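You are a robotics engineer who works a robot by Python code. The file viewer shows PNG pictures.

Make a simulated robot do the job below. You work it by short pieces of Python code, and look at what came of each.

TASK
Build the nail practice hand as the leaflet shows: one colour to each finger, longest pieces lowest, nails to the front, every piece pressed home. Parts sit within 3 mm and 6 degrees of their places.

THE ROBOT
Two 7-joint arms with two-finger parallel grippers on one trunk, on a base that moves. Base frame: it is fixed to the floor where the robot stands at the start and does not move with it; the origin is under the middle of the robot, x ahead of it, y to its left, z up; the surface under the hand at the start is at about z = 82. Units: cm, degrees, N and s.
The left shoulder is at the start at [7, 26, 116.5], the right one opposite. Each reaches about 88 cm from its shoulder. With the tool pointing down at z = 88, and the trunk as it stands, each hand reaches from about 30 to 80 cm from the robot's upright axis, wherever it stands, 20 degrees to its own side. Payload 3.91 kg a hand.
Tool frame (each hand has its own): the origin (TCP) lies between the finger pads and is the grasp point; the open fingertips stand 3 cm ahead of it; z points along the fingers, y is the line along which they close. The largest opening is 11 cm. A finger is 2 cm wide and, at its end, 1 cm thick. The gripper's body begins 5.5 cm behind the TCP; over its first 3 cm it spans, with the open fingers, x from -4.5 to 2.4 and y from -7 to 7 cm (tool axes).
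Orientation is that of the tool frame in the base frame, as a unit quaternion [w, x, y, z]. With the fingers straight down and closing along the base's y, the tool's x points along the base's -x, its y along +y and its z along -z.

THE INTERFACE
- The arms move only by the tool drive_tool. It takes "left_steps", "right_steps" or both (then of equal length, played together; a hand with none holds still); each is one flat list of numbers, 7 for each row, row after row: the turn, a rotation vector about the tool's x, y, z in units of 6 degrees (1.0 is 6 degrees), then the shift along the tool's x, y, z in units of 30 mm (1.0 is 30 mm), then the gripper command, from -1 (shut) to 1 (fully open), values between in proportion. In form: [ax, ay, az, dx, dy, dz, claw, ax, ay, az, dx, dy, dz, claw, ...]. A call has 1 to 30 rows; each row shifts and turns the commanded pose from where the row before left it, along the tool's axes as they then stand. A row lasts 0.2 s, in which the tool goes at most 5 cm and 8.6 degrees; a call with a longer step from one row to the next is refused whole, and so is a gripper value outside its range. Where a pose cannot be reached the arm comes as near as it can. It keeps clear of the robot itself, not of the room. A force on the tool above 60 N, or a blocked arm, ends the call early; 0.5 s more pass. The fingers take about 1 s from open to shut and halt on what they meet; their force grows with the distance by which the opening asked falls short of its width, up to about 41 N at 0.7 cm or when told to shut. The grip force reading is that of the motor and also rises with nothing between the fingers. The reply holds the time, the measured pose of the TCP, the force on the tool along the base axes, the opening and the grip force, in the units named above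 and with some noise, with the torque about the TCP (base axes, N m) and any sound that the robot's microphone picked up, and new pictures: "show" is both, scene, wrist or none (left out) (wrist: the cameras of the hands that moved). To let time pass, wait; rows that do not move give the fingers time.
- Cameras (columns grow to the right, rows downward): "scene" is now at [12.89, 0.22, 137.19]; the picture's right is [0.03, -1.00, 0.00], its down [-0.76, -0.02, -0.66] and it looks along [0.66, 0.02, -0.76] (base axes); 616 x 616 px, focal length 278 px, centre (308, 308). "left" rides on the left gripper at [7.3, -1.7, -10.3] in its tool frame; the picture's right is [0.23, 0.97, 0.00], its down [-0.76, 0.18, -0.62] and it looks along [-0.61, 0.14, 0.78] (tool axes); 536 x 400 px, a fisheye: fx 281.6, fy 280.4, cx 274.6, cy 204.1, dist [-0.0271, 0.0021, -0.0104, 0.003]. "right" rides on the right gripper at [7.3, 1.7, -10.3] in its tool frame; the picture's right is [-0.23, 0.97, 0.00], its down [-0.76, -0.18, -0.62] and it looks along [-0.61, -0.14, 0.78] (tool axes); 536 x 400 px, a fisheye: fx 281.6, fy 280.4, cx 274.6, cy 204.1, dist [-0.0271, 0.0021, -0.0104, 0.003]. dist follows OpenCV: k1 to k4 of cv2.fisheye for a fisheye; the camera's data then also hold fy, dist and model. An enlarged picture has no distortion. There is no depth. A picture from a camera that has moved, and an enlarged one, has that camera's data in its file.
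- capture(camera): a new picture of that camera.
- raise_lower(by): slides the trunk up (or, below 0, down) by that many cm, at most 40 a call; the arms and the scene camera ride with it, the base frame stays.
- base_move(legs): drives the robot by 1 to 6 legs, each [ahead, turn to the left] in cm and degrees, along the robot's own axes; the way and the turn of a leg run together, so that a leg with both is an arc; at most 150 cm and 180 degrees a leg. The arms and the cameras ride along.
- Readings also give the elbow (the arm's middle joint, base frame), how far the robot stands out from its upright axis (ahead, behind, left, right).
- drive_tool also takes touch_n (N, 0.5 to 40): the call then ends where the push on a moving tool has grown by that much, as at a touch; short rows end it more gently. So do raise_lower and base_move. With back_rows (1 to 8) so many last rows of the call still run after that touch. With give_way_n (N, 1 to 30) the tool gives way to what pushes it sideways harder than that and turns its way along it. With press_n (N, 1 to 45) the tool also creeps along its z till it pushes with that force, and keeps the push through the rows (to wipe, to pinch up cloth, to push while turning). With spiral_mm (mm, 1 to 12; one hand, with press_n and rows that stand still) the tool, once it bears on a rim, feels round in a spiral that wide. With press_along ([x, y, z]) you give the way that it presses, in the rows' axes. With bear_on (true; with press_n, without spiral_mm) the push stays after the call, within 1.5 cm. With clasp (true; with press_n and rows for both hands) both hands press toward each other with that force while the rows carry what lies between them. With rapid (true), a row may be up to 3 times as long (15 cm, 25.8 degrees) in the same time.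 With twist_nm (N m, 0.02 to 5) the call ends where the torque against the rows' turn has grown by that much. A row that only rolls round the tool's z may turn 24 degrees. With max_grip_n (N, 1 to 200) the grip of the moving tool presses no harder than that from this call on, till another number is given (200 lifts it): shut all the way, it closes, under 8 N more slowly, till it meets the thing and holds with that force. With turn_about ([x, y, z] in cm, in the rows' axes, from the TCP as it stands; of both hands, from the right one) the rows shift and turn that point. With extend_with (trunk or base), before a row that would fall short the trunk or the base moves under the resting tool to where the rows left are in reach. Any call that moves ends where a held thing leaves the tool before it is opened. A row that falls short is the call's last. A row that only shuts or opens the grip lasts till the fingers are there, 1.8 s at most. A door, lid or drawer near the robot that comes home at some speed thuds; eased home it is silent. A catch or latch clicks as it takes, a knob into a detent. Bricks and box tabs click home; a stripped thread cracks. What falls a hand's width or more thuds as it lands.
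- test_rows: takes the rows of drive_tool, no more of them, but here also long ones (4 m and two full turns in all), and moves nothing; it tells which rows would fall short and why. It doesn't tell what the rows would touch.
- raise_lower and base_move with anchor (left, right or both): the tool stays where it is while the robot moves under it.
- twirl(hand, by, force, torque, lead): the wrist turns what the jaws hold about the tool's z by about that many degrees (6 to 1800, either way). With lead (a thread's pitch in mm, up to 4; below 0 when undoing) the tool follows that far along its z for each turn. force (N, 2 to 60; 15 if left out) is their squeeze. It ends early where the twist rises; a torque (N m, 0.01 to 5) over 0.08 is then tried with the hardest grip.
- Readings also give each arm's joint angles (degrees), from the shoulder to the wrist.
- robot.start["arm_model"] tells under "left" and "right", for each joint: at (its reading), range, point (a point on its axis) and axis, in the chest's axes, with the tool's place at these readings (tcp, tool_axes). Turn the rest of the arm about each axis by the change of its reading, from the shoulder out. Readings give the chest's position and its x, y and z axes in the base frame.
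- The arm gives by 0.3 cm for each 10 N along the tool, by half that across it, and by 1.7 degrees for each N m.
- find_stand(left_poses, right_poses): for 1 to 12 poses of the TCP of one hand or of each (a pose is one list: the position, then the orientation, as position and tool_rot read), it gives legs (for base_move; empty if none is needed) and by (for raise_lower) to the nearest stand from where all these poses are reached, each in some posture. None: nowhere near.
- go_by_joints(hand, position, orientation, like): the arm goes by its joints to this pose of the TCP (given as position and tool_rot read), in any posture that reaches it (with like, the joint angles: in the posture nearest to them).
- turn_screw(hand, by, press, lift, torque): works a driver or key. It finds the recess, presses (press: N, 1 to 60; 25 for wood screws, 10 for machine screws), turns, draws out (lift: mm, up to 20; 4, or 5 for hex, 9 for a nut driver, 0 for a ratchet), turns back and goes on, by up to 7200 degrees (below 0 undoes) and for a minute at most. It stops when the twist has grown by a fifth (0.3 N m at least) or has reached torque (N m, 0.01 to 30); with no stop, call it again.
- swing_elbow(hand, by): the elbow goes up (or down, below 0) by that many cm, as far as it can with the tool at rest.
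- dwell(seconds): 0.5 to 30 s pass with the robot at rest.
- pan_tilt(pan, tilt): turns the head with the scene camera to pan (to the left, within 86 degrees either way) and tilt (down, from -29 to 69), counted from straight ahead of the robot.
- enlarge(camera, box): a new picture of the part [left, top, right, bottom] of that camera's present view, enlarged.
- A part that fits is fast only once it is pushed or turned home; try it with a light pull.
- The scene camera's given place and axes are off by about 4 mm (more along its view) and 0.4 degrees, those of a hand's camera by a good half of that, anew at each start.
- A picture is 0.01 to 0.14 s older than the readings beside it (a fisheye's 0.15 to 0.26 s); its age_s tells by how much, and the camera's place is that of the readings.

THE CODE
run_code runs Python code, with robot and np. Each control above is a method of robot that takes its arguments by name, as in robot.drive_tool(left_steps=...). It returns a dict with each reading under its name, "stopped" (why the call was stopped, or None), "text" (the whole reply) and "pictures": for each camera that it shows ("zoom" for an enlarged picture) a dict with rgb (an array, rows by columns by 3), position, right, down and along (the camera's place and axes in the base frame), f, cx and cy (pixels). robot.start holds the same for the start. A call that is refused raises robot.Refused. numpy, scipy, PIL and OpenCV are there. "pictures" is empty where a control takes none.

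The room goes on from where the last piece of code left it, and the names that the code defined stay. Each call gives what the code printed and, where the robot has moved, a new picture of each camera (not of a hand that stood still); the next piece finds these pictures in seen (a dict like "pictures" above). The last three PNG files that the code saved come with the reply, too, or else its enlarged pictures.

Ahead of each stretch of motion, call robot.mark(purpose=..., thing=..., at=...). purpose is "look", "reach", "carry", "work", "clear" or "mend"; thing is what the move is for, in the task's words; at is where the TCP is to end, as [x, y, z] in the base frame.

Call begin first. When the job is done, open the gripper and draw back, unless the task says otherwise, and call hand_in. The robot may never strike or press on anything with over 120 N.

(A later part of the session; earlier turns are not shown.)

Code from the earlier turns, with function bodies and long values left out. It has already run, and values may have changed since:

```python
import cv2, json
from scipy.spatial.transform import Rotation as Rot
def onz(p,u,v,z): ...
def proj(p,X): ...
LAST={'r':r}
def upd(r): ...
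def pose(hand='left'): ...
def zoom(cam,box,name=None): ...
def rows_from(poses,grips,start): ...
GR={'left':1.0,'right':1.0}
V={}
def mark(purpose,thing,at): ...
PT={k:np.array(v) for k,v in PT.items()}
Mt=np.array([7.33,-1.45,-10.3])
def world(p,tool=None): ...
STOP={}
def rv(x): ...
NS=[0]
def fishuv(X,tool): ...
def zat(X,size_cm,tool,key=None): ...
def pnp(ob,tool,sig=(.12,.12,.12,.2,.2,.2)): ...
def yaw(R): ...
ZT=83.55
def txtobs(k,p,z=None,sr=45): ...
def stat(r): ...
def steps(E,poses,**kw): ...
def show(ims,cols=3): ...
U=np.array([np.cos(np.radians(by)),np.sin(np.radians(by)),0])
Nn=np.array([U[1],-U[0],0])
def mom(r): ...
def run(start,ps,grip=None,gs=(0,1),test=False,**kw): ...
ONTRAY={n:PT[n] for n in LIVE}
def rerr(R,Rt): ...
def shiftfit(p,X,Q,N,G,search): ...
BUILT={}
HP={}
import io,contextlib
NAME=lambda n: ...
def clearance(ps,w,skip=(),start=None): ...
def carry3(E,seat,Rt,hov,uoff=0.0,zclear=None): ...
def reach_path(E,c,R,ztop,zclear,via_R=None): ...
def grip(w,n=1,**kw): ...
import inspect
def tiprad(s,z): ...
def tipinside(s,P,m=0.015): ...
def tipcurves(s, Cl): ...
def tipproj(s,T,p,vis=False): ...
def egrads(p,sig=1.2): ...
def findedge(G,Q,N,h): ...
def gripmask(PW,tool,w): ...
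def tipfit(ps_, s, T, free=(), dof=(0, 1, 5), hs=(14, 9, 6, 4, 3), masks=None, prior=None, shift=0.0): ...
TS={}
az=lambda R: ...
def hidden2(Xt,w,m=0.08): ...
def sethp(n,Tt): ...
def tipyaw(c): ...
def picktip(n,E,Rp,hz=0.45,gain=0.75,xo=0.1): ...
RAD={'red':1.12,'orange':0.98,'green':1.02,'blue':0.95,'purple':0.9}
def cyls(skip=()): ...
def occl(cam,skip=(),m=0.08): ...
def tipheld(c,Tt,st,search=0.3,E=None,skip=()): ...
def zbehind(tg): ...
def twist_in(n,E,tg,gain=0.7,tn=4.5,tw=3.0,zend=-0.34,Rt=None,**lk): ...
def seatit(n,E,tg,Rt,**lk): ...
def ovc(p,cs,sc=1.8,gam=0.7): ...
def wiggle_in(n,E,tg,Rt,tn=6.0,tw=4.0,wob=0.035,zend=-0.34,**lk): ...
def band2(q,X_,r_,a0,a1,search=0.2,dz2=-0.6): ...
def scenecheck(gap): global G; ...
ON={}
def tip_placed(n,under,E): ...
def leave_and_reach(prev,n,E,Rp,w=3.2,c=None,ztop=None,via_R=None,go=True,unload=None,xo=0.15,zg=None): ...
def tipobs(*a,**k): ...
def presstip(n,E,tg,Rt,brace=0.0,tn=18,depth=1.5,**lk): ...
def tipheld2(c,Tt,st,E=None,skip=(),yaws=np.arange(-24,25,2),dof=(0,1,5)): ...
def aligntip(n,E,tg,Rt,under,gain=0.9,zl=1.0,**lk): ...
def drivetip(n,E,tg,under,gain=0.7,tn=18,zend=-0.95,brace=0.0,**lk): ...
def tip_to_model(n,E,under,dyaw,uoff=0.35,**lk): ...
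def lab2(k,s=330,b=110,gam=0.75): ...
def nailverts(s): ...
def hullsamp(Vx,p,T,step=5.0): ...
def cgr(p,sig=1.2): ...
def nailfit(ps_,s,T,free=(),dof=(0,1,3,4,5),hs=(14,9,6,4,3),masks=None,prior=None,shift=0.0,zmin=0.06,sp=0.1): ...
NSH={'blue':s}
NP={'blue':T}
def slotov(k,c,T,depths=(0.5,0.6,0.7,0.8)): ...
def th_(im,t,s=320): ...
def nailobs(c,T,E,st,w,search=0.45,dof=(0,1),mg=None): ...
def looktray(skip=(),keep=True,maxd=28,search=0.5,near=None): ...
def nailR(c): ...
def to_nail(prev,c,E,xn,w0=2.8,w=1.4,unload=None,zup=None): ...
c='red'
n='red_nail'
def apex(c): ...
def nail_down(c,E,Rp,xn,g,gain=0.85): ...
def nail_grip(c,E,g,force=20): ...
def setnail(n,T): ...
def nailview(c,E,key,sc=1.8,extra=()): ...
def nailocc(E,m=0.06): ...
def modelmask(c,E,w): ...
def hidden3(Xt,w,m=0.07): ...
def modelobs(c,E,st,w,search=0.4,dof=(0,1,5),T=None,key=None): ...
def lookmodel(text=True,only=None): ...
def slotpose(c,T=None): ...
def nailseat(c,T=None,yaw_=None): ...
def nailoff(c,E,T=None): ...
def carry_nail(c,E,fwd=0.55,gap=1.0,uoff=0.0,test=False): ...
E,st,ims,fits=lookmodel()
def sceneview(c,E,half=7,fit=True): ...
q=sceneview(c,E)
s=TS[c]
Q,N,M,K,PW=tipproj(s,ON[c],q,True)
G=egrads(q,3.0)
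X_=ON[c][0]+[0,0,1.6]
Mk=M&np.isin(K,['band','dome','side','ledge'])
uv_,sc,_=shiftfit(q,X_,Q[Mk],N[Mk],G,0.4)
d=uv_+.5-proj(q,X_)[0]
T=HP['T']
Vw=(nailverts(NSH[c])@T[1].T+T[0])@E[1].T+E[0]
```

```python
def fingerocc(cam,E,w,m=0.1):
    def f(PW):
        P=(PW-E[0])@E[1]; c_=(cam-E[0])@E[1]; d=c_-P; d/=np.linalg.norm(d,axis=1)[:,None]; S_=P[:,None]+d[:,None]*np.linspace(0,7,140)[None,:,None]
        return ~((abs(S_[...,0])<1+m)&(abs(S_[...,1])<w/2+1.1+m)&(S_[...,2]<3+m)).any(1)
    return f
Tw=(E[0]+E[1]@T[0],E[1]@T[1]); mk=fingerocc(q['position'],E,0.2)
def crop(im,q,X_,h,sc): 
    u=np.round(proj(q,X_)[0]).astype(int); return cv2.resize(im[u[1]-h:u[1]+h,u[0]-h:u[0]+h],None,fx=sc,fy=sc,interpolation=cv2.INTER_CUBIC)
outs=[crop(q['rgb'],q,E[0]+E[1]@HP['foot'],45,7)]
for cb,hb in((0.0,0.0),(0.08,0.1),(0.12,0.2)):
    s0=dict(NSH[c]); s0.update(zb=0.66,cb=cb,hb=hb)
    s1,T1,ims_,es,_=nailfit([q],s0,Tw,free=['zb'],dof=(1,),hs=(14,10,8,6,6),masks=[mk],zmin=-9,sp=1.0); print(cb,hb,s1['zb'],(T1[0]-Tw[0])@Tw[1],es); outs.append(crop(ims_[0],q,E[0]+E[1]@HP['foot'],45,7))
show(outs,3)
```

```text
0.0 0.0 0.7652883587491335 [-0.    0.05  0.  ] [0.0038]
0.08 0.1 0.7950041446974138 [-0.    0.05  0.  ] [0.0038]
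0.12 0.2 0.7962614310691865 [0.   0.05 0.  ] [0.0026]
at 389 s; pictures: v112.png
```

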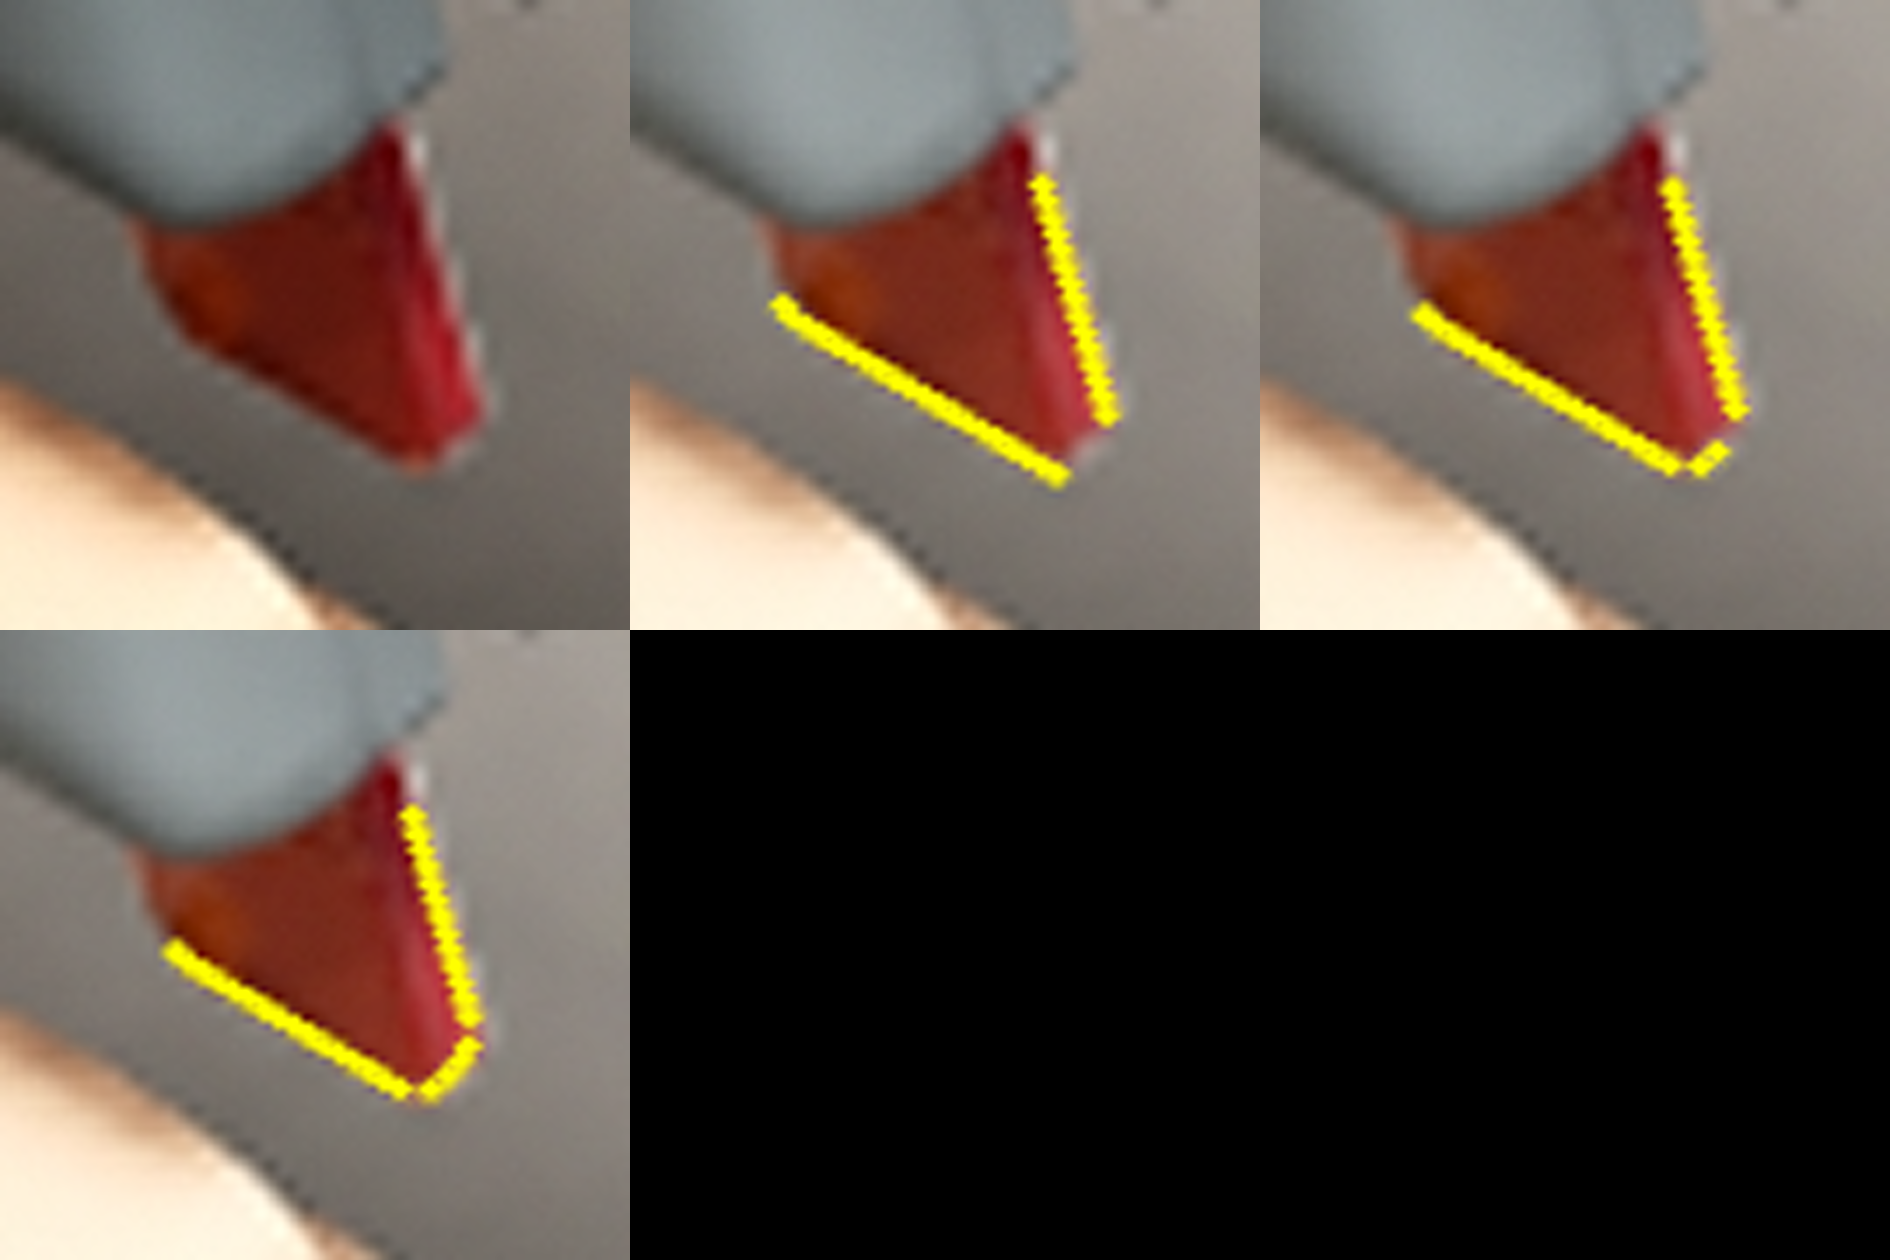

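```python
for c_ in NSH: NSH[c_].update(zb=0.75,cb=0.12,hb=0.2)
setnail(n,HP['T']); SD=0.49
def nailseat(c,T=None):
    o,R=slotpose(c,T); R=R@HP['T'][1].T; return o-[0,0,SD]-R@HP['foot'],R
def nailpose(c,off,R,T=None):
    o,Rs=slotpose(c,T); return (o+Rs@np.array(off)-R@HP['foot'],R)
def nail_align(c,E,T=None,gap=0.32,gain=0.9,xt=0.0):
    off=nailoff(c,E,T); Rt=nailseat(c,T)[1]; k=1-gain; h=off[2]; tx=xt+(off[0]-xt)*k; tu=off[1]*k
    r=steps(E,[nailpose(c,[tx+(off[0]-tx)*f,tu+(off[1]-tu)*f2,gap+(h-gap)*fz],Rt,T) for f,f2,fz in((0.6,0.4,0.7),(0.2,0,0.3),(0,0,0.05),(0,0,0),(0,0,0),(0,0,0))]); return r
print(nailoff(c,E)); r=nail_align(c,E)
E,st,ims,fits=lookmodel(); print('off',nailoff(c,E),rerr(E[1],nailseat(c)[1]))
def sceneover(c,E,T=None):
    T=T or ON[c]; q=sceneview(c,E); Q,N,M,K,PW=tipproj(TS[c],T,q,True); X_=T[0]+[0,0,1.6]; Mk=M&np.isin(K,['band','dome','side','ledge'])&fingerocc(q['position'],E,0.2)(PW)&occl(q['position'],skip=(c+'_tip',))(PW)
    uv_,sc,_=shiftfit(q,X_,Q[Mk],N[Mk],egrads(q,3.0),0.5); d=uv_+.5-proj(q,X_)[0]; q['cx']+=d[0]; q['cy']+=d[1]; cs=[(PW[Mk],(0,255,0))]
    if HP:
        Tw=(E[0]+E[1]@HP['T'][0],E[1]@HP['T'][1]); Vx=nailverts(NSH[c]); I,J,F,N_=hullsamp(Vx,q,Tw,4); cs.append(((Vx[I]*(1-F)+Vx[J]*F)@Tw[1].T+Tw[0],(0,0,255)))
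    u=np.round(proj(q,slotpose(c,T)[0]+[0,0,0.4])[0]*5).astype(int); print('scene shift',d); return ovc(q,cs,5,1.0)[u[1]-450:u[1]+450,u[0]-450:u[0]+450]
show([sceneover(c,E),nailview(c,E,st+'_h',1.6)],2)
```

```text
[ 0.58 -0.11  0.85]
stopped None pos [57.68, 19.92, 104.35] F [0.3, -0.8, 0.3] [-0.22, -0.09, 0.05] T [0.01, -0.03, 0.01] w 0.17 gf 20.8 t 390.6 ["left joints allow a turn about the tool's z of: [190.0, -160.0]"]
T117 corr [ 0.02 -0.1  -0.09  0.09 -0.06  0.04] {'M_orange': 0.012, 'M_green': 0.008, 'M_blue': 0.015, 'txtN': 0.005}
off [ 0.12 -0.    0.33] [ 0.33 -0.05 -0.21]
scene shift [ 2.64 -3.98]
at 391 s; pictures: scene, left, v113.png
```

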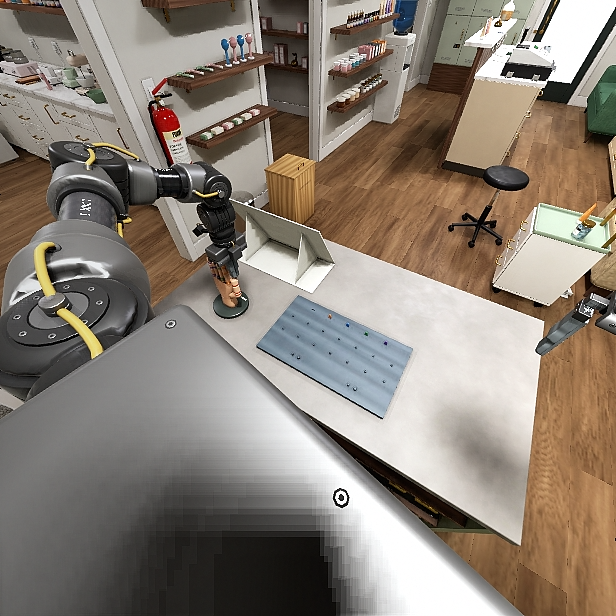

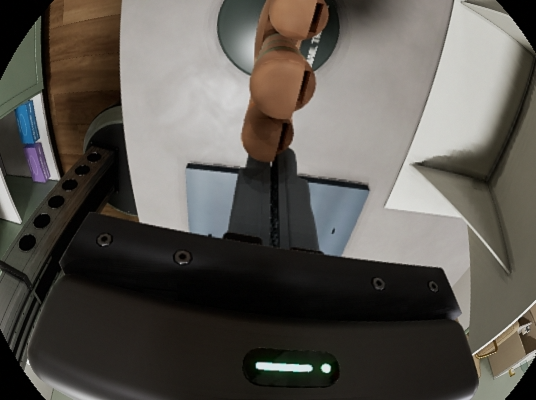

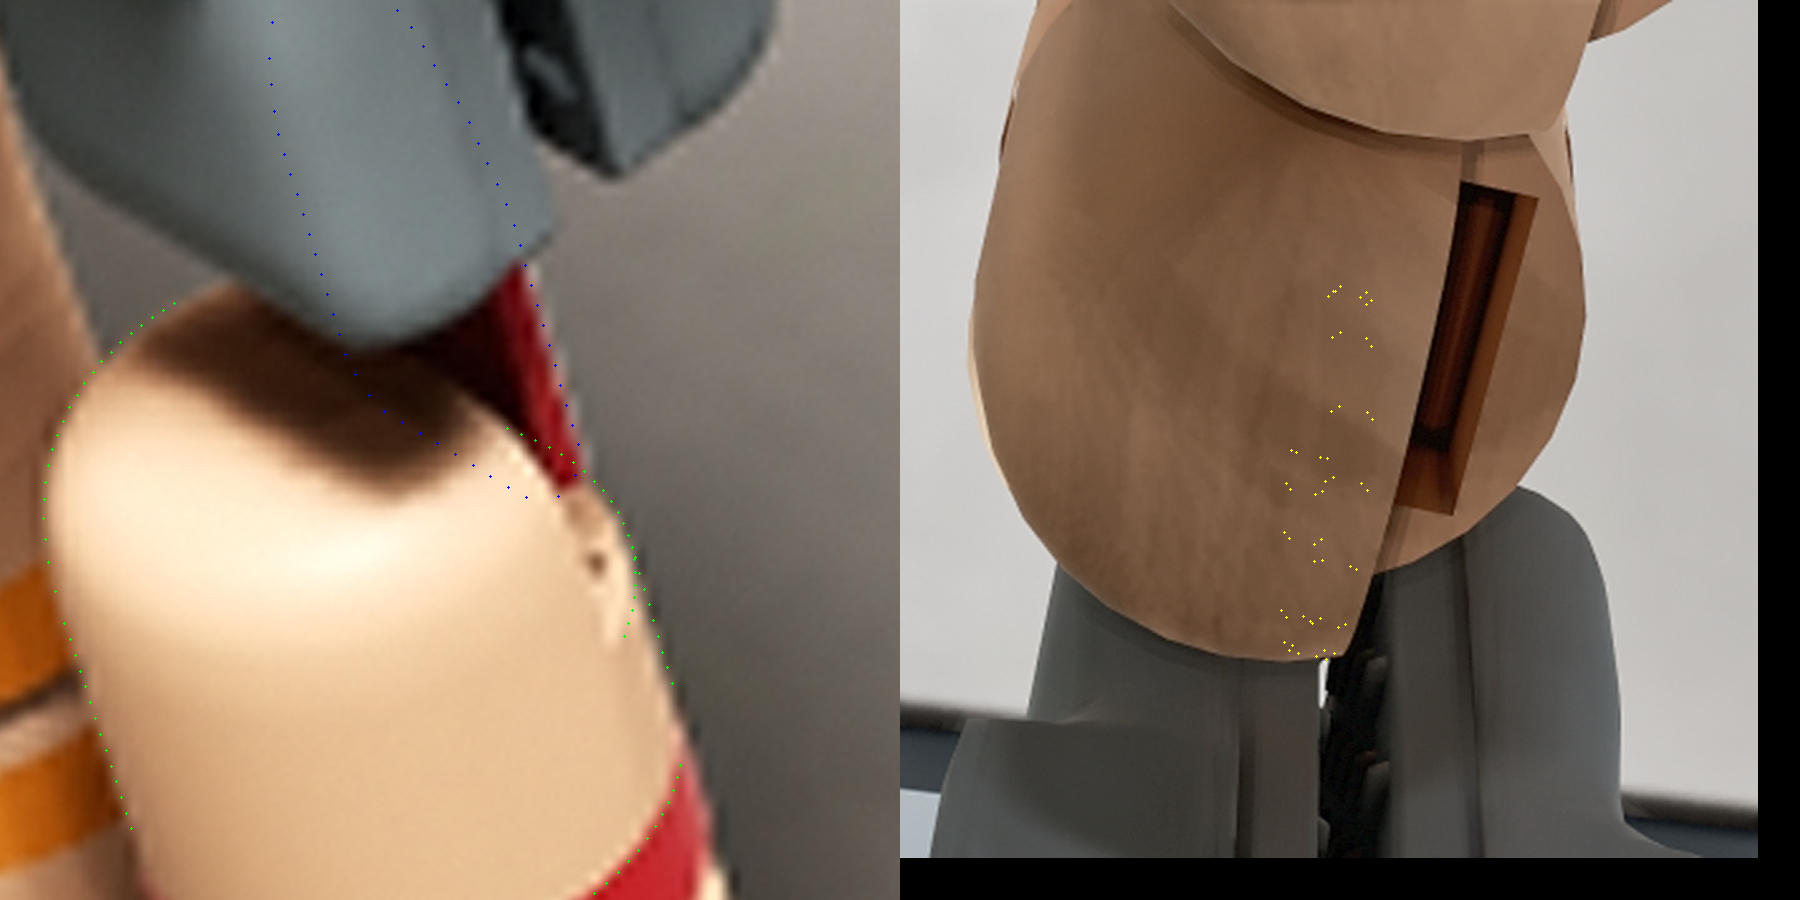

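```python
def nail_in(c,E,T=None,xt=-0.11,gain=0.8,tn=5.0,zend=-0.85):
    off=nailoff(c,E,T); Rt=nailseat(c,T)[1]; tu=off[1]*(1-gain); h=off[2]; mark('work',NAME(c+'_nail')+' pressed home',nailseat(c,T)[0])
    ps=[nailpose(c,[xt+(off[0]-xt)*0.3,tu+(off[1]-tu)*0.3,h-0.03],Rt,T),nailpose(c,[xt,tu,h-0.08],Rt,T)]
    ps+=[nailpose(c,[xt if z>-0.2 else xt*0.5,tu,z],Rt,T) for z in np.arange(h-0.18,zend,-0.11)]+[nailpose(c,[xt*0.5,tu,zend],Rt,T)]*2
    return steps(E,ps,touch_n=tn)
r=nail_in(c,E); E,st,ims,fits=lookmodel(); print('off',nailoff(c,E)); show([sceneover(c,E)],2)
```

```text
stopped stopped in row 12 (left hand): the force on the tool changed by as much as was asked; the commanded pose now lies on the row's line, as far along as the tool got pos [57.44, 19.91, 103.36] F [-0.8, -0.4, 0.5] None T [0.0, -0.01, 0.01] w 0.17 gf 20.8 t 393.5 ["left joints allow a turn about the tool's z of: [190.0, -160.0]", 'heard: snap', "stopped in row 12 (left hand): the force on the tool changed by as much as was asked; the commanded pose now lies on the row's line, as far along as the tool got"]
T118 corr [ 0.12 -0.05  0.09 -0.03 -0.14  0.04] {'M_orange': 0.025, 'M_green': 0.022, 'M_blue': 0.019, 'txtN': 0.007}
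off [-0.03 -0.03 -0.49]
scene shift [ 1.34 -1.68]
at 394 s; pictures: scene, left, v114.png
```

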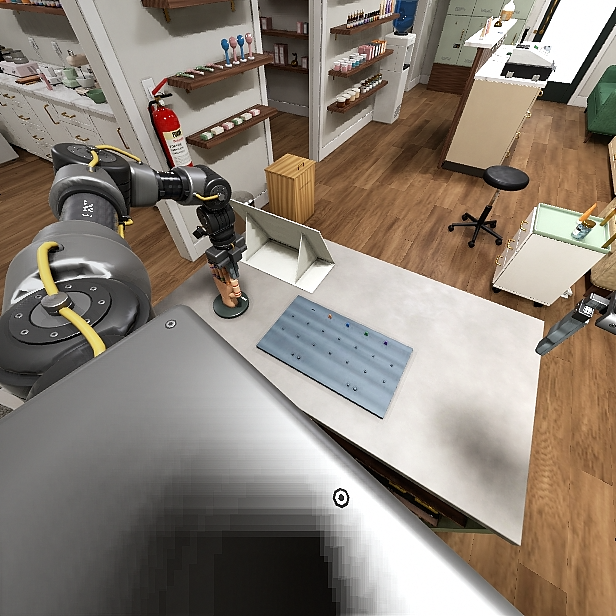

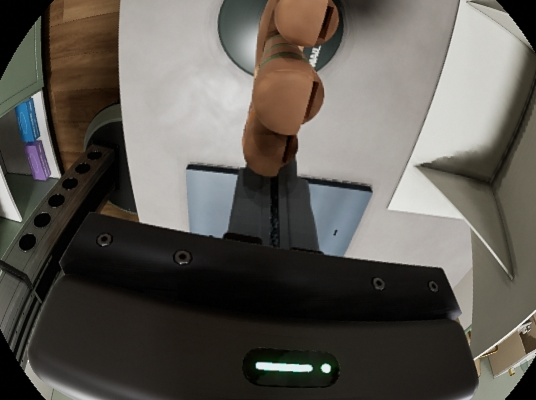

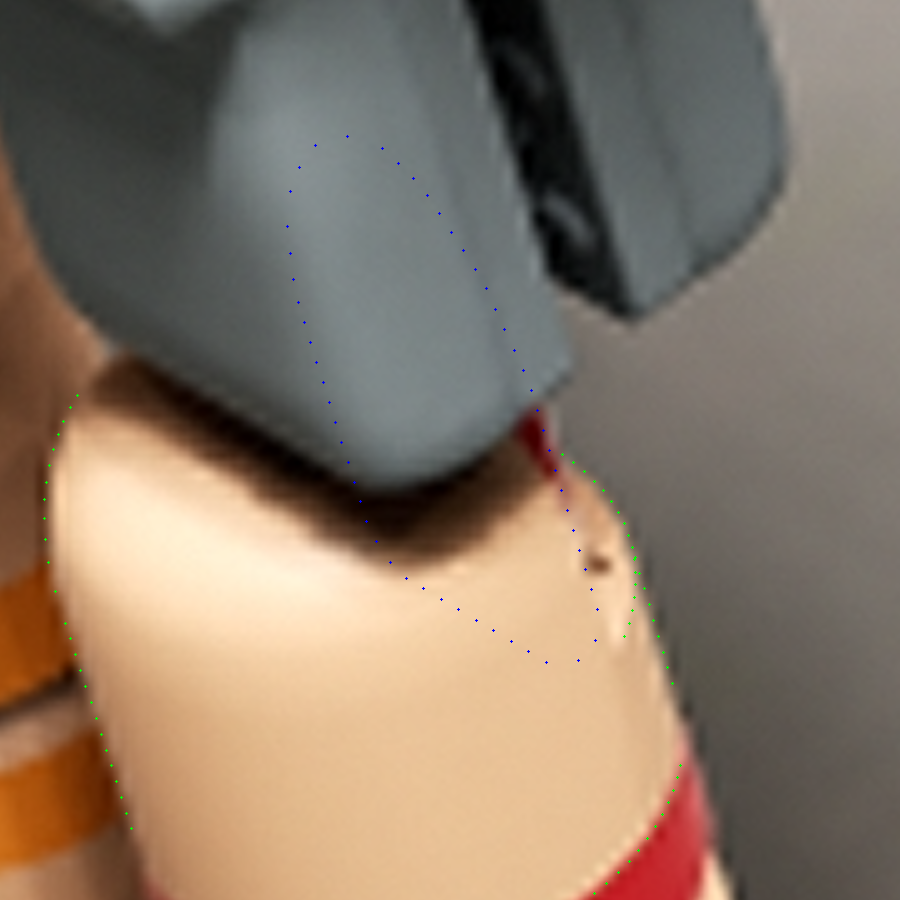

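```python
src=inspect.getsource(clearance).replace("for m,X_ in BUILT.items(): cyl[m]=(X_[:2],X_[2],0.85","for m,X_ in BUILT.items(): cyl[m]=(X_[:2],X_[2],0.55 if 'nail' in m else 0.88"); exec(src)
def nail_placed(c):
    BUILT[c+'_nail']=slotpose(c)[0]+[0,0,2.615-SD]; HP.clear()
def cyls(skip=()):
    return [(X_[:2],X_[2],0.4 if 'nail' in m else RAD[m.split('_')[0]]) for m,X_ in BUILT.items() if m not in skip]
def to_nail(prev,c,E,xn,w=1.4,unload=None):
    n=c+'_nail'; Rp=nailR(c); top=apex(c); q=top-Rp[:,0]*xn; E1=(E[0]+[0,0,0.9],E[1])
    ps=[E1]+reach_path(E1,q,Rp,top[2]+0.0,zbehind(E[0])); cl=clearance(ps,w,start=E,skip=(prev,)); print('clear',cl,clearance(ps[1:],w))
    if not run(E,ps,test=True) or cl[0]<0.05: return None,Rp
    mark('clear',NAME(prev),E[0]+[0,0,5]); r=grip(w)
    mark('reach',NAME(n),q+[0,0,2.3]); r=run(E,ps)
    if r['stopped'] or 'out of reach' in r['text']: return None,Rp
    E,st,ims=looktray(near=c); print('top in tool',E[1].T@(top-E[0]),rerr(E[1],Rp)); pz=zoom('scene',[203,250,248,295]); show([cv2.resize(pz['rgb'],(450,450),interpolation=cv2.INTER_AREA)]+ims,7); return E,Rp
nail_placed(c); prev=n; c='orange'; n='orange_nail'; xn=0.2
E2,Rp=to_nail(prev,c,E,xn)
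```

```text
clear (0.63, 'red_tip', 0) (0.67, 'orange_nail', 14)
17 every row is in reach
grip None w 1.36 gf 0.1 F [-0.8, 0.6, -1.0] []
n 17 t 397.5 err [ 0.07  0.15 -0.05] [ 0.01 -0.16 -0.14] F [0.2, 0.0, 0.1] w 1.36 q [67.1, 26.4, -107.5, 40.9, -56.2, 6.1, 31.0] cz 142.65 ["left joints allow a turn about the tool's z of: [230.0, -360.0]"]
T119 corr [-0.01 -0.14  0.03 -0.03  0.07  0.14] n 4 {'N_orange': 0.011, 'pin1': 0.008, 'pin2': 0.004, 'pin3': 0.012}
top in tool [ 0.2  -0.06  3.69] [-0.02 -0.09  0.  ]
at 398 s; pictures: scene, left, v115.png
```

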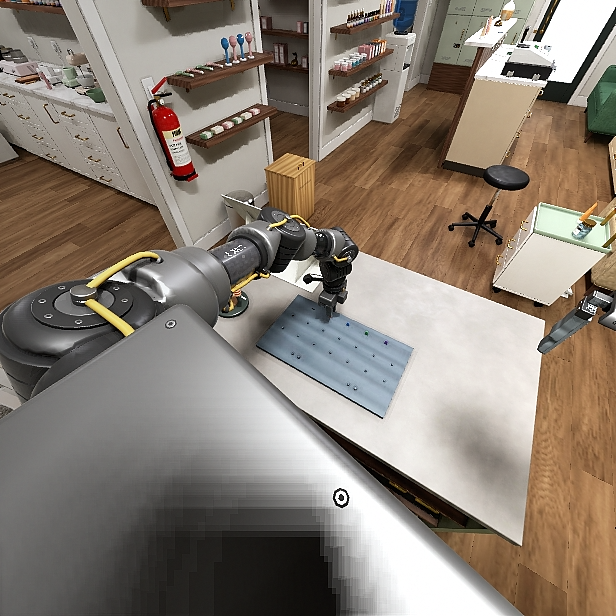

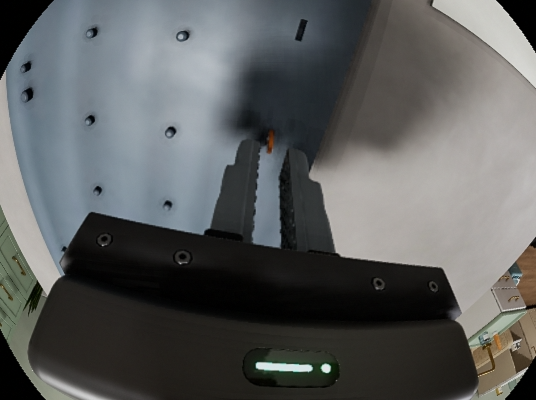

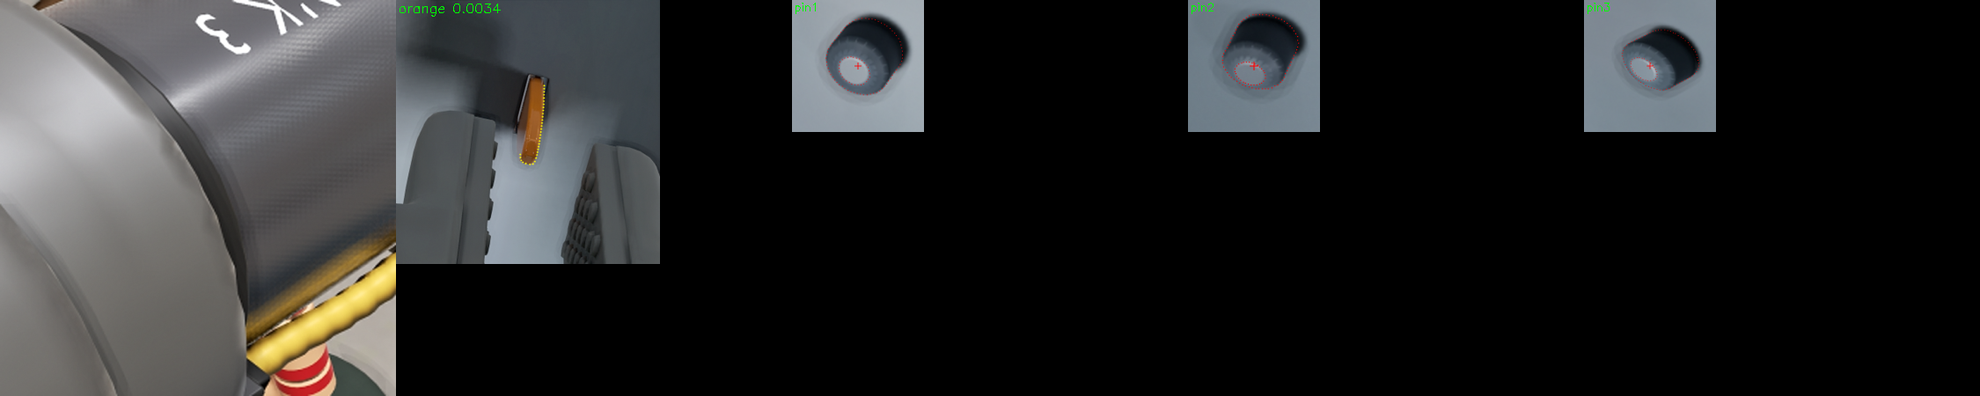

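```python
def nail_pick(c,E,Rp,xn,g,gain=0.8,force=20):
    n=c+'_nail'; tgt=apex(c)-Rp@[xn,0,3.016-g]; d=tgt-E[0]; dr=Rot.from_matrix(Rp@E[1].T).as_rotvec()
    ps=[(E[0]+np.r_[d[:2]*gain*f,d[2]*fz],Rot.from_rotvec(dr*f).as_matrix()@E[1]) for f,fz in((0.7,0.25),(1,0.65),(1,0.93),(1,1),(1,1))]
    rows=rows_from(ps,[GR['left']]*len(ps),E)+[0,0,0,0,0,0,-1]*3
    r=upd(robot.drive_tool(left_steps=rows,max_grip_n=force)); GR['left']=-1; stat(r)
    HP.update(foot=np.array([xn,0,5.0]),peg=np.array([xn,0,2.5]),r=0.3); E,st,ims=looktray(skip=(n,)); a=E[1].T@(apex(c)-E[0]); print('top in tool',a,'grip length',round(3.016-a[2],2))
    Rn=E[1].T@NP[c][1]; tl=np.degrees(np.arctan2(-Rn[0,2],-Rn[2,2]))
    R_=rv([0,tl,0])@np.array([[0,1.,0],[1,0,0],[0,0,-1]]); T=(a*[1,0,1]-R_@[0,0,NSH[c]['H']],R_); print('in-plane tilt',tl)
    setnail(n,T); del ONTRAY[n]; show([nailview(c,E,st+'_h',1.4)],1); return E,st
E,st=nail_pick(c,E2,Rp,xn,0.75)
```

```text
stopped None pos [74.29, -6.51, 87.38] F [0.1, 0.3, -0.1] [-0.37, -0.08, 0.32] T [-0.03, 0.0, -0.02] w 0.18 gf 21.6 t 400.1 ["left joints allow a turn about the tool's z of: [230.0, -360.0]"]
T120 corr [-0.04 -0.07  0.03  0.01  0.06  0.05] n 3 {'pin1': 0.003, 'pin2': 0.008, 'pin3': 0.011}
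top in tool [ 0.23 -0.05  2.23] grip length 0.79
in-plane tilt 0.026130169068379196
at 400 s; pictures: scene, left, v116.png
```

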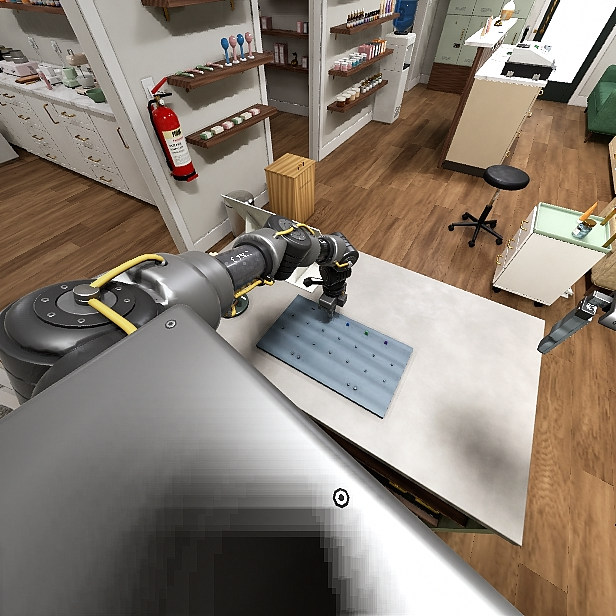

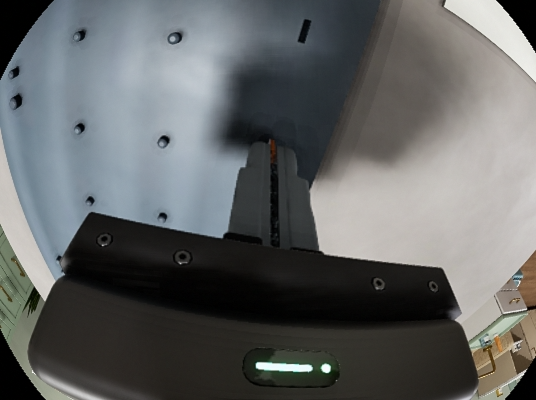

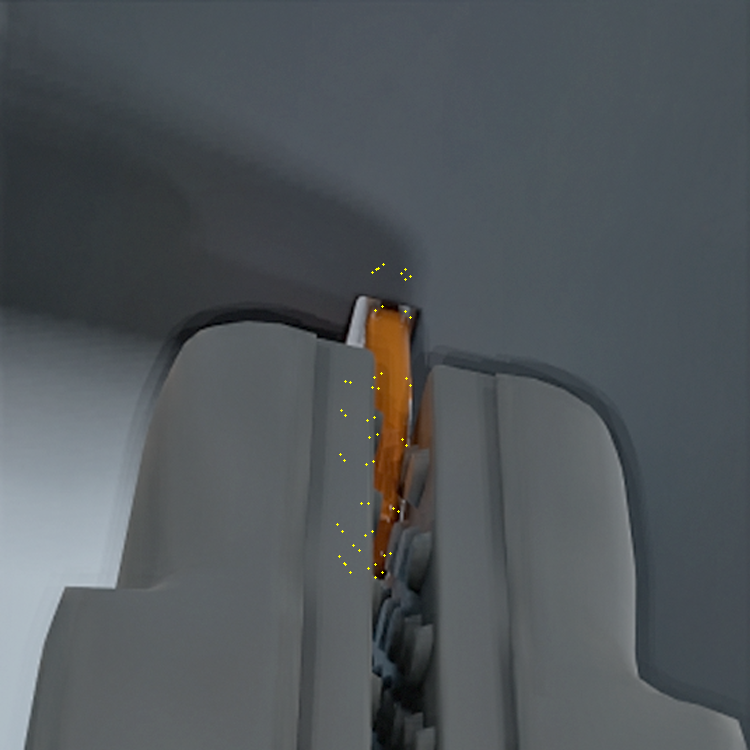

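```python
def carry_nail(c,E,fwd=0.55,gap=0.9,uoff=0.0):
    seat,Rt=nailseat(c); HP['dyaw']=(yaw(Rt)-yaw(E[1])+180)%360-180; E1=(E[0]+[0,0,0.95],E[1])
    ps=[(E[0]+[0,0,0.3],E[1]),E1]+carry3(E1,seat+Nn*fwd,Rt,gap+SD,uoff,zbehind(ON[c][0])); w=LAST['r']['left_gripper_width']
    cl=clearance(ps,w,start=E,skip=(c+'_tip',)); print('clear',cl)
    if not run(E,ps,test=True) or cl[0]<0.25: return None
    mark('carry',NAME(c+'_nail'),seat); return run(E,ps)
def nailheld(c,E,st):
    # check the foot of the held nail in the hand camera
    T=HP['T']; k=st+'_h'; X_=E[0]+E[1]@(HP['foot']-[0,0,0.5]); p=world(zat(X_,2.6,E,k),E); Tw=(E[0]+E[1]@T[0],E[1]@T[1]); f1=occl(p['position'],skip=(c+'_tip',),m=0.0)
    mk=lambda PW: np.array([not hidden3(X_,0.2,0.03) for X_ in (PW-E[0])@E[1]])&f1(PW)
    s,T1,ims_,es,_=nailfit([p],NSH[c],Tw,dof=(0,1),hs=(6,4,3),masks=[mk],zmin=-9,prior=(0.1,0.1)); print('held nail shift (x,u)',((T1[0]-Tw[0])@Tw[1])[:2],es)
    return (E[1].T@(T1[0]-E[0]),T[1]),ims_[0]
r=carry_nail(c,E,uoff=-0.1); E,st,ims,fits=lookmodel(); print('off',nailoff(c,E)); Th,im=nailheld(c,E,st); show([nailview(c,E,st+'_h',1.0),im]+list(ims.values()),4)
```

```text
clear (0.74, 'green_tip', 19)
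22 every row is in reach
n 22 t 404.6 err [-0.11  0.02 -0.01] [ 0.18  0.17 -0.01] F [-0.4, 0.9, -0.1] w 0.18 q [104.1, 76.0, -120.7, 75.7, -74.4, 7.3, 5.7] cz 142.27 ["left joints allow a turn about the tool's z of: [180.0, -170.0]"]
T121 corr [ 0.07 -0.15  0.02  0.01 -0.09  0.08] {'M_orange': 0.074, 'M_green': 0.027, 'M_blue': 0.011, 'M_purple': 0.042, 'txtN': 0.008, 'txtT': 0.002, 'txtR': 0.01}
off [ 0.5  -0.21  0.91]
held nail shift (x,u) [-0.01 -0.03] [0.0082]
at 405 s; pictures: scene, left, v117.png
```

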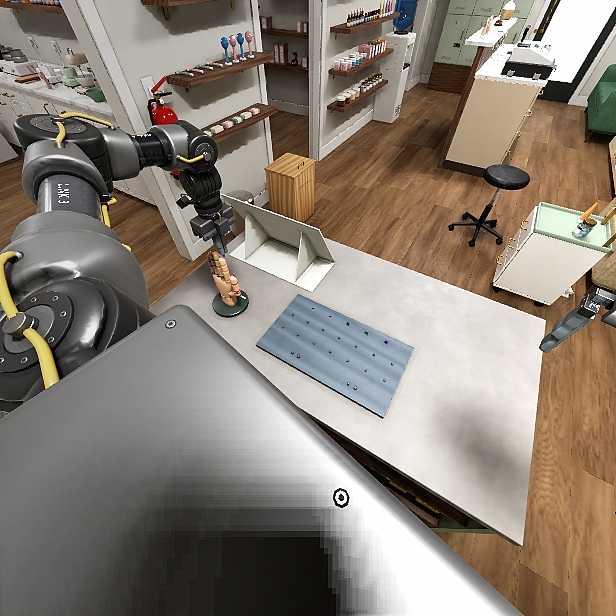

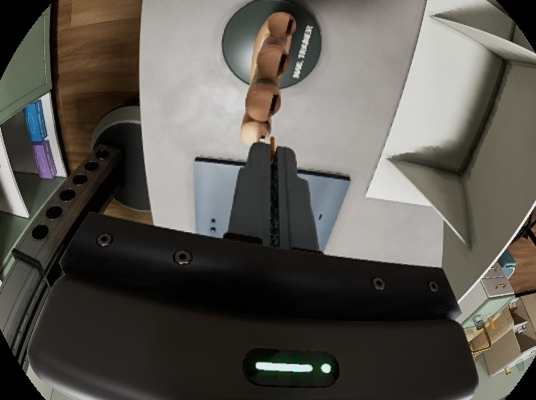

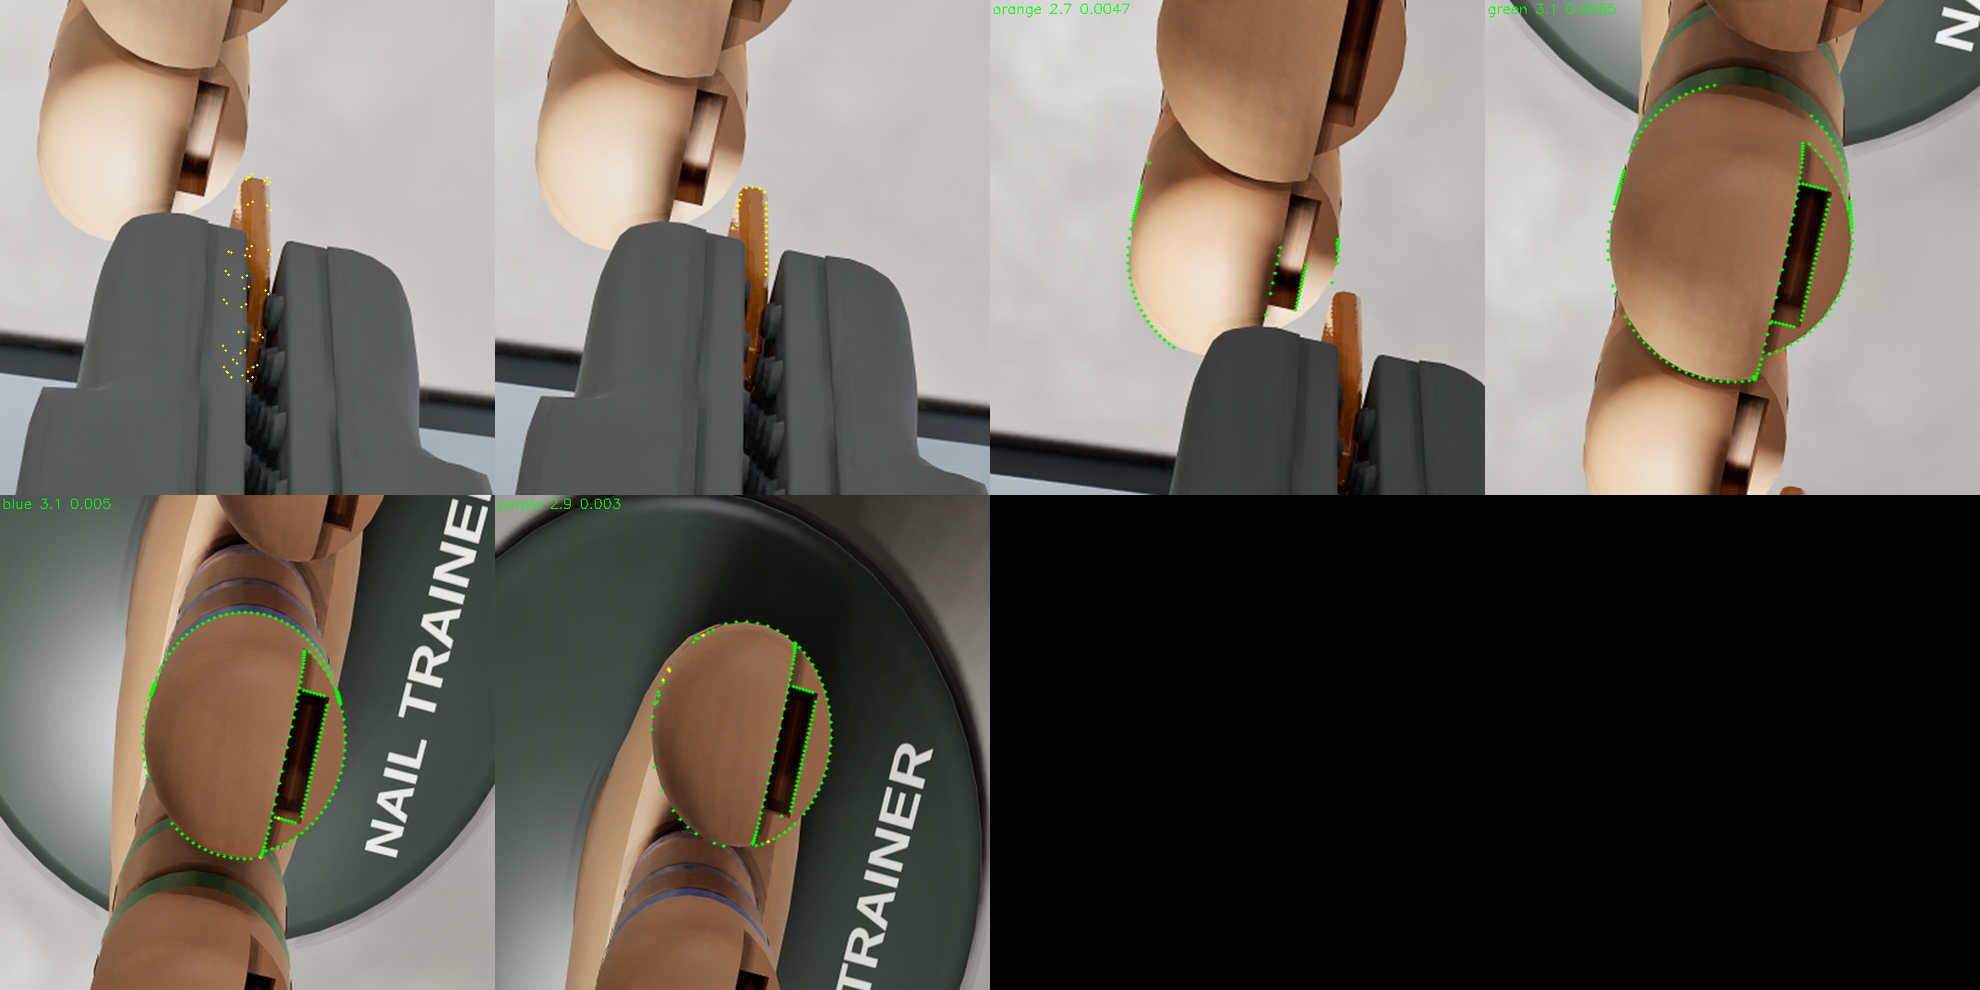

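```python
def occl(cam,skip=(),m=0.06):
    def f(PW):
        d=cam-PW; d/=np.linalg.norm(d,axis=1)[:,None]; P=PW[:,None]+d[:,None]*np.linspace(0.05,14,280)[None,:,None]; ok=np.ones(len(PW),bool)
        for c_,T in ON.items():
            L=(P-T[0])@T[1]; s=TS[c_]
            if c_+'_tip' not in skip: L2=L.copy(); L2[...,2]=np.maximum(L2[...,2],0.1); ok&=~tipinside(s,L2,-m).any(1)
            if c_+'_nail' in BUILT: ok&=~((abs(L[...,0]-s['d']-0.16)<0.1+m)&(abs(L[...,1])<s['sw']+m)&(L[...,2]>1.7)&(L[...,2]<3.75+m)).any(1)
        return ok
    return f
def target(c,E,st):
    w=LAST['r']['left_gripper_width']; o=modelobs(c,E,st,w,0.15,key=st+'_M_'+c); o3=modelobs(c,E,st,w,0,dof=(0,1,2,5),T=o[1],key=st+'_M_'+c)
    print('tip at fixed z',o[1][0]-ON[c][0],round(az(o[1][1]),1),o[3],'free z',o3[1][0]-ON[c][0],o3[3]); print('off',nailoff(c,E,o[1]),'free z',nailoff(c,E,o3[1])); return o[1],o3[1],o3[2]
T1,T3,im=target(c,E,st); show([im,sceneover(c,E)],2)
for k in('T116','T117'):
    o=modelobs('orange',STOP[k],k,0.17,0,dof=(0,1,2,5),key=k+'_M_orange'); print(k,o[1][0]-ON['orange'][0],o[3])
```

```text
tip at fixed z [-0.03  0.02  0.  ] 2.7 0.0057 free z [-0.02 -0.03 -0.13] 0.0027
off [ 0.53 -0.23  0.91] free z [ 0.52 -0.17  1.04]
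scene shift [5.11 2.28]
T116 [ 0.01 -0.   -0.  ] 0.0054
T117 [-0.    0.01  0.01] 0.0056
at 405 s; pictures: v118.png
```

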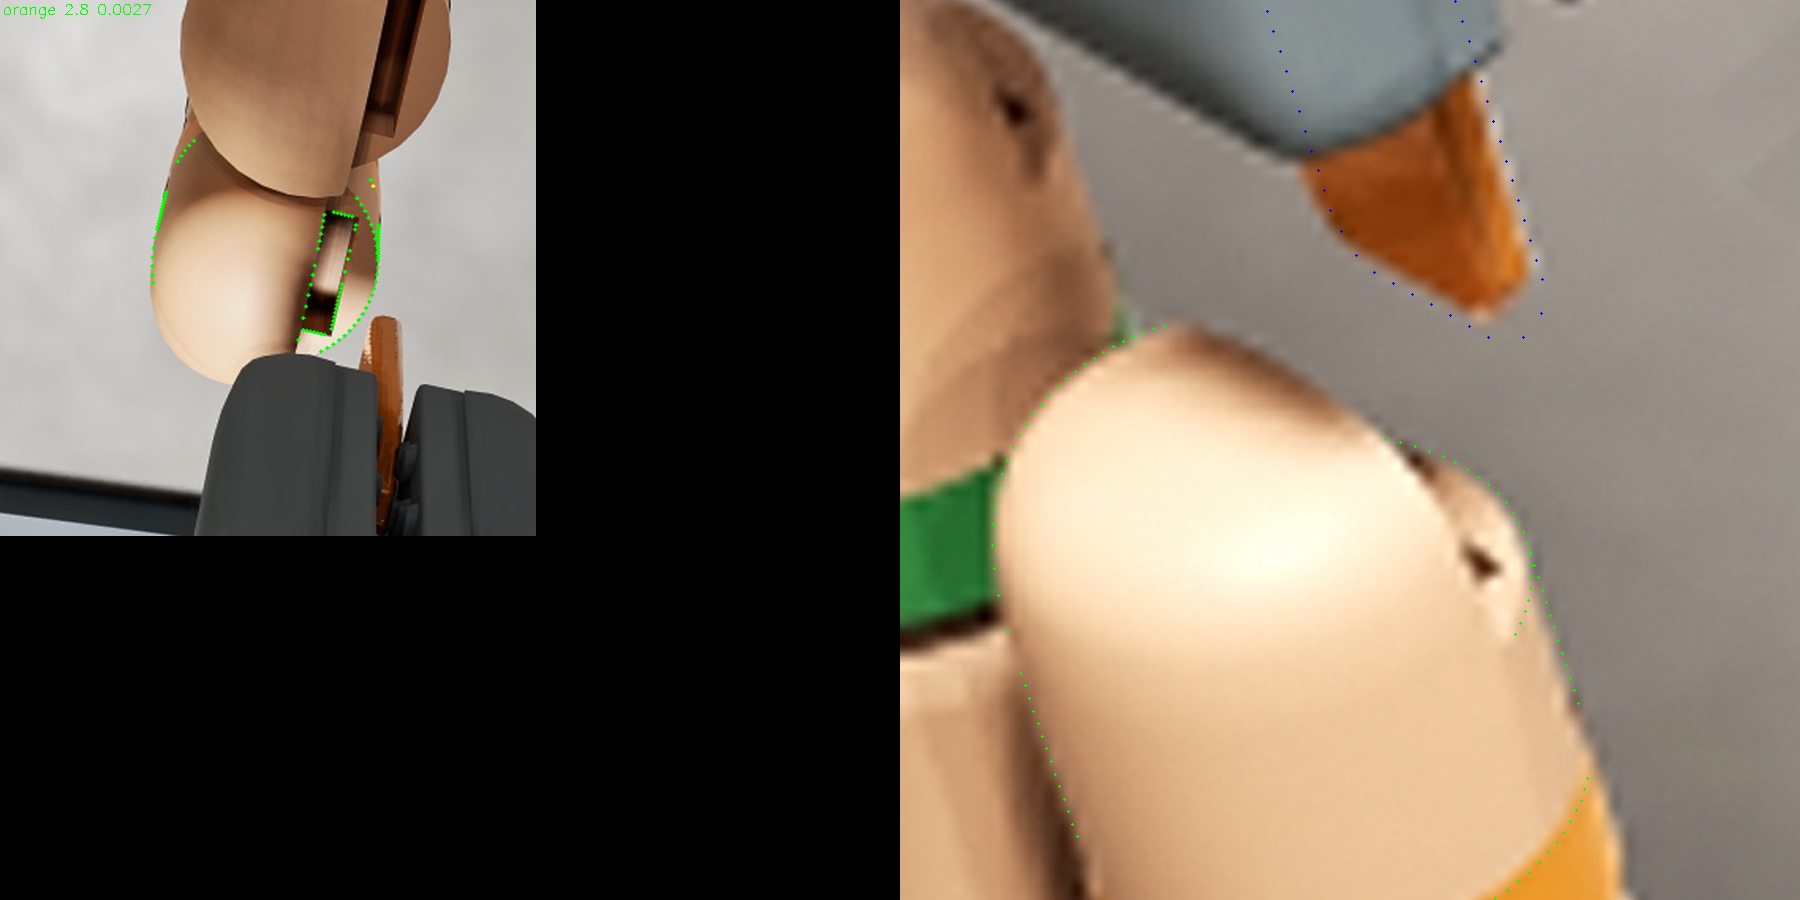

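```python
def sceneover2(c,E,T):
    # scene check with the tip where the hand camera found it
    return sceneover(c,E,T)
r=nail_align(c,E,T3,gain=0.95); E,st,ims,fits=lookmodel(); T1,T3,im=target(c,E,st); show([im,sceneover(c,E,T3)],2)
```

```text
stopped None pos [57.34, 22.89, 110.44] F [-0.4, -0.3, 0.5] [0.53, -0.05, 0.01] T [0.02, 0.0, 0.02] w 0.18 gf 21.3 t 405.9 ["left joints allow a turn about the tool's z of: [180.0, -170.0]"]
T122 corr [-0.06 -0.03 -0.03  0.15 -0.09  0.13] {'M_orange': 0.024, 'M_green': 0.007, 'M_blue': 0.022, 'M_purple': 0.052, 'txtN': 0.008, 'txtT': 0.004, 'txtR': 0.011}
tip at fixed z [-0.02 -0.01  0.  ] 2.1 0.004 free z [-0.02 -0.01  0.  ] 0.004
off [ 0.02 -0.02  0.32] free z [ 0.02 -0.02  0.31]
scene shift [5.85 2.13]
at 406 s; pictures: scene, left, v119.png
```

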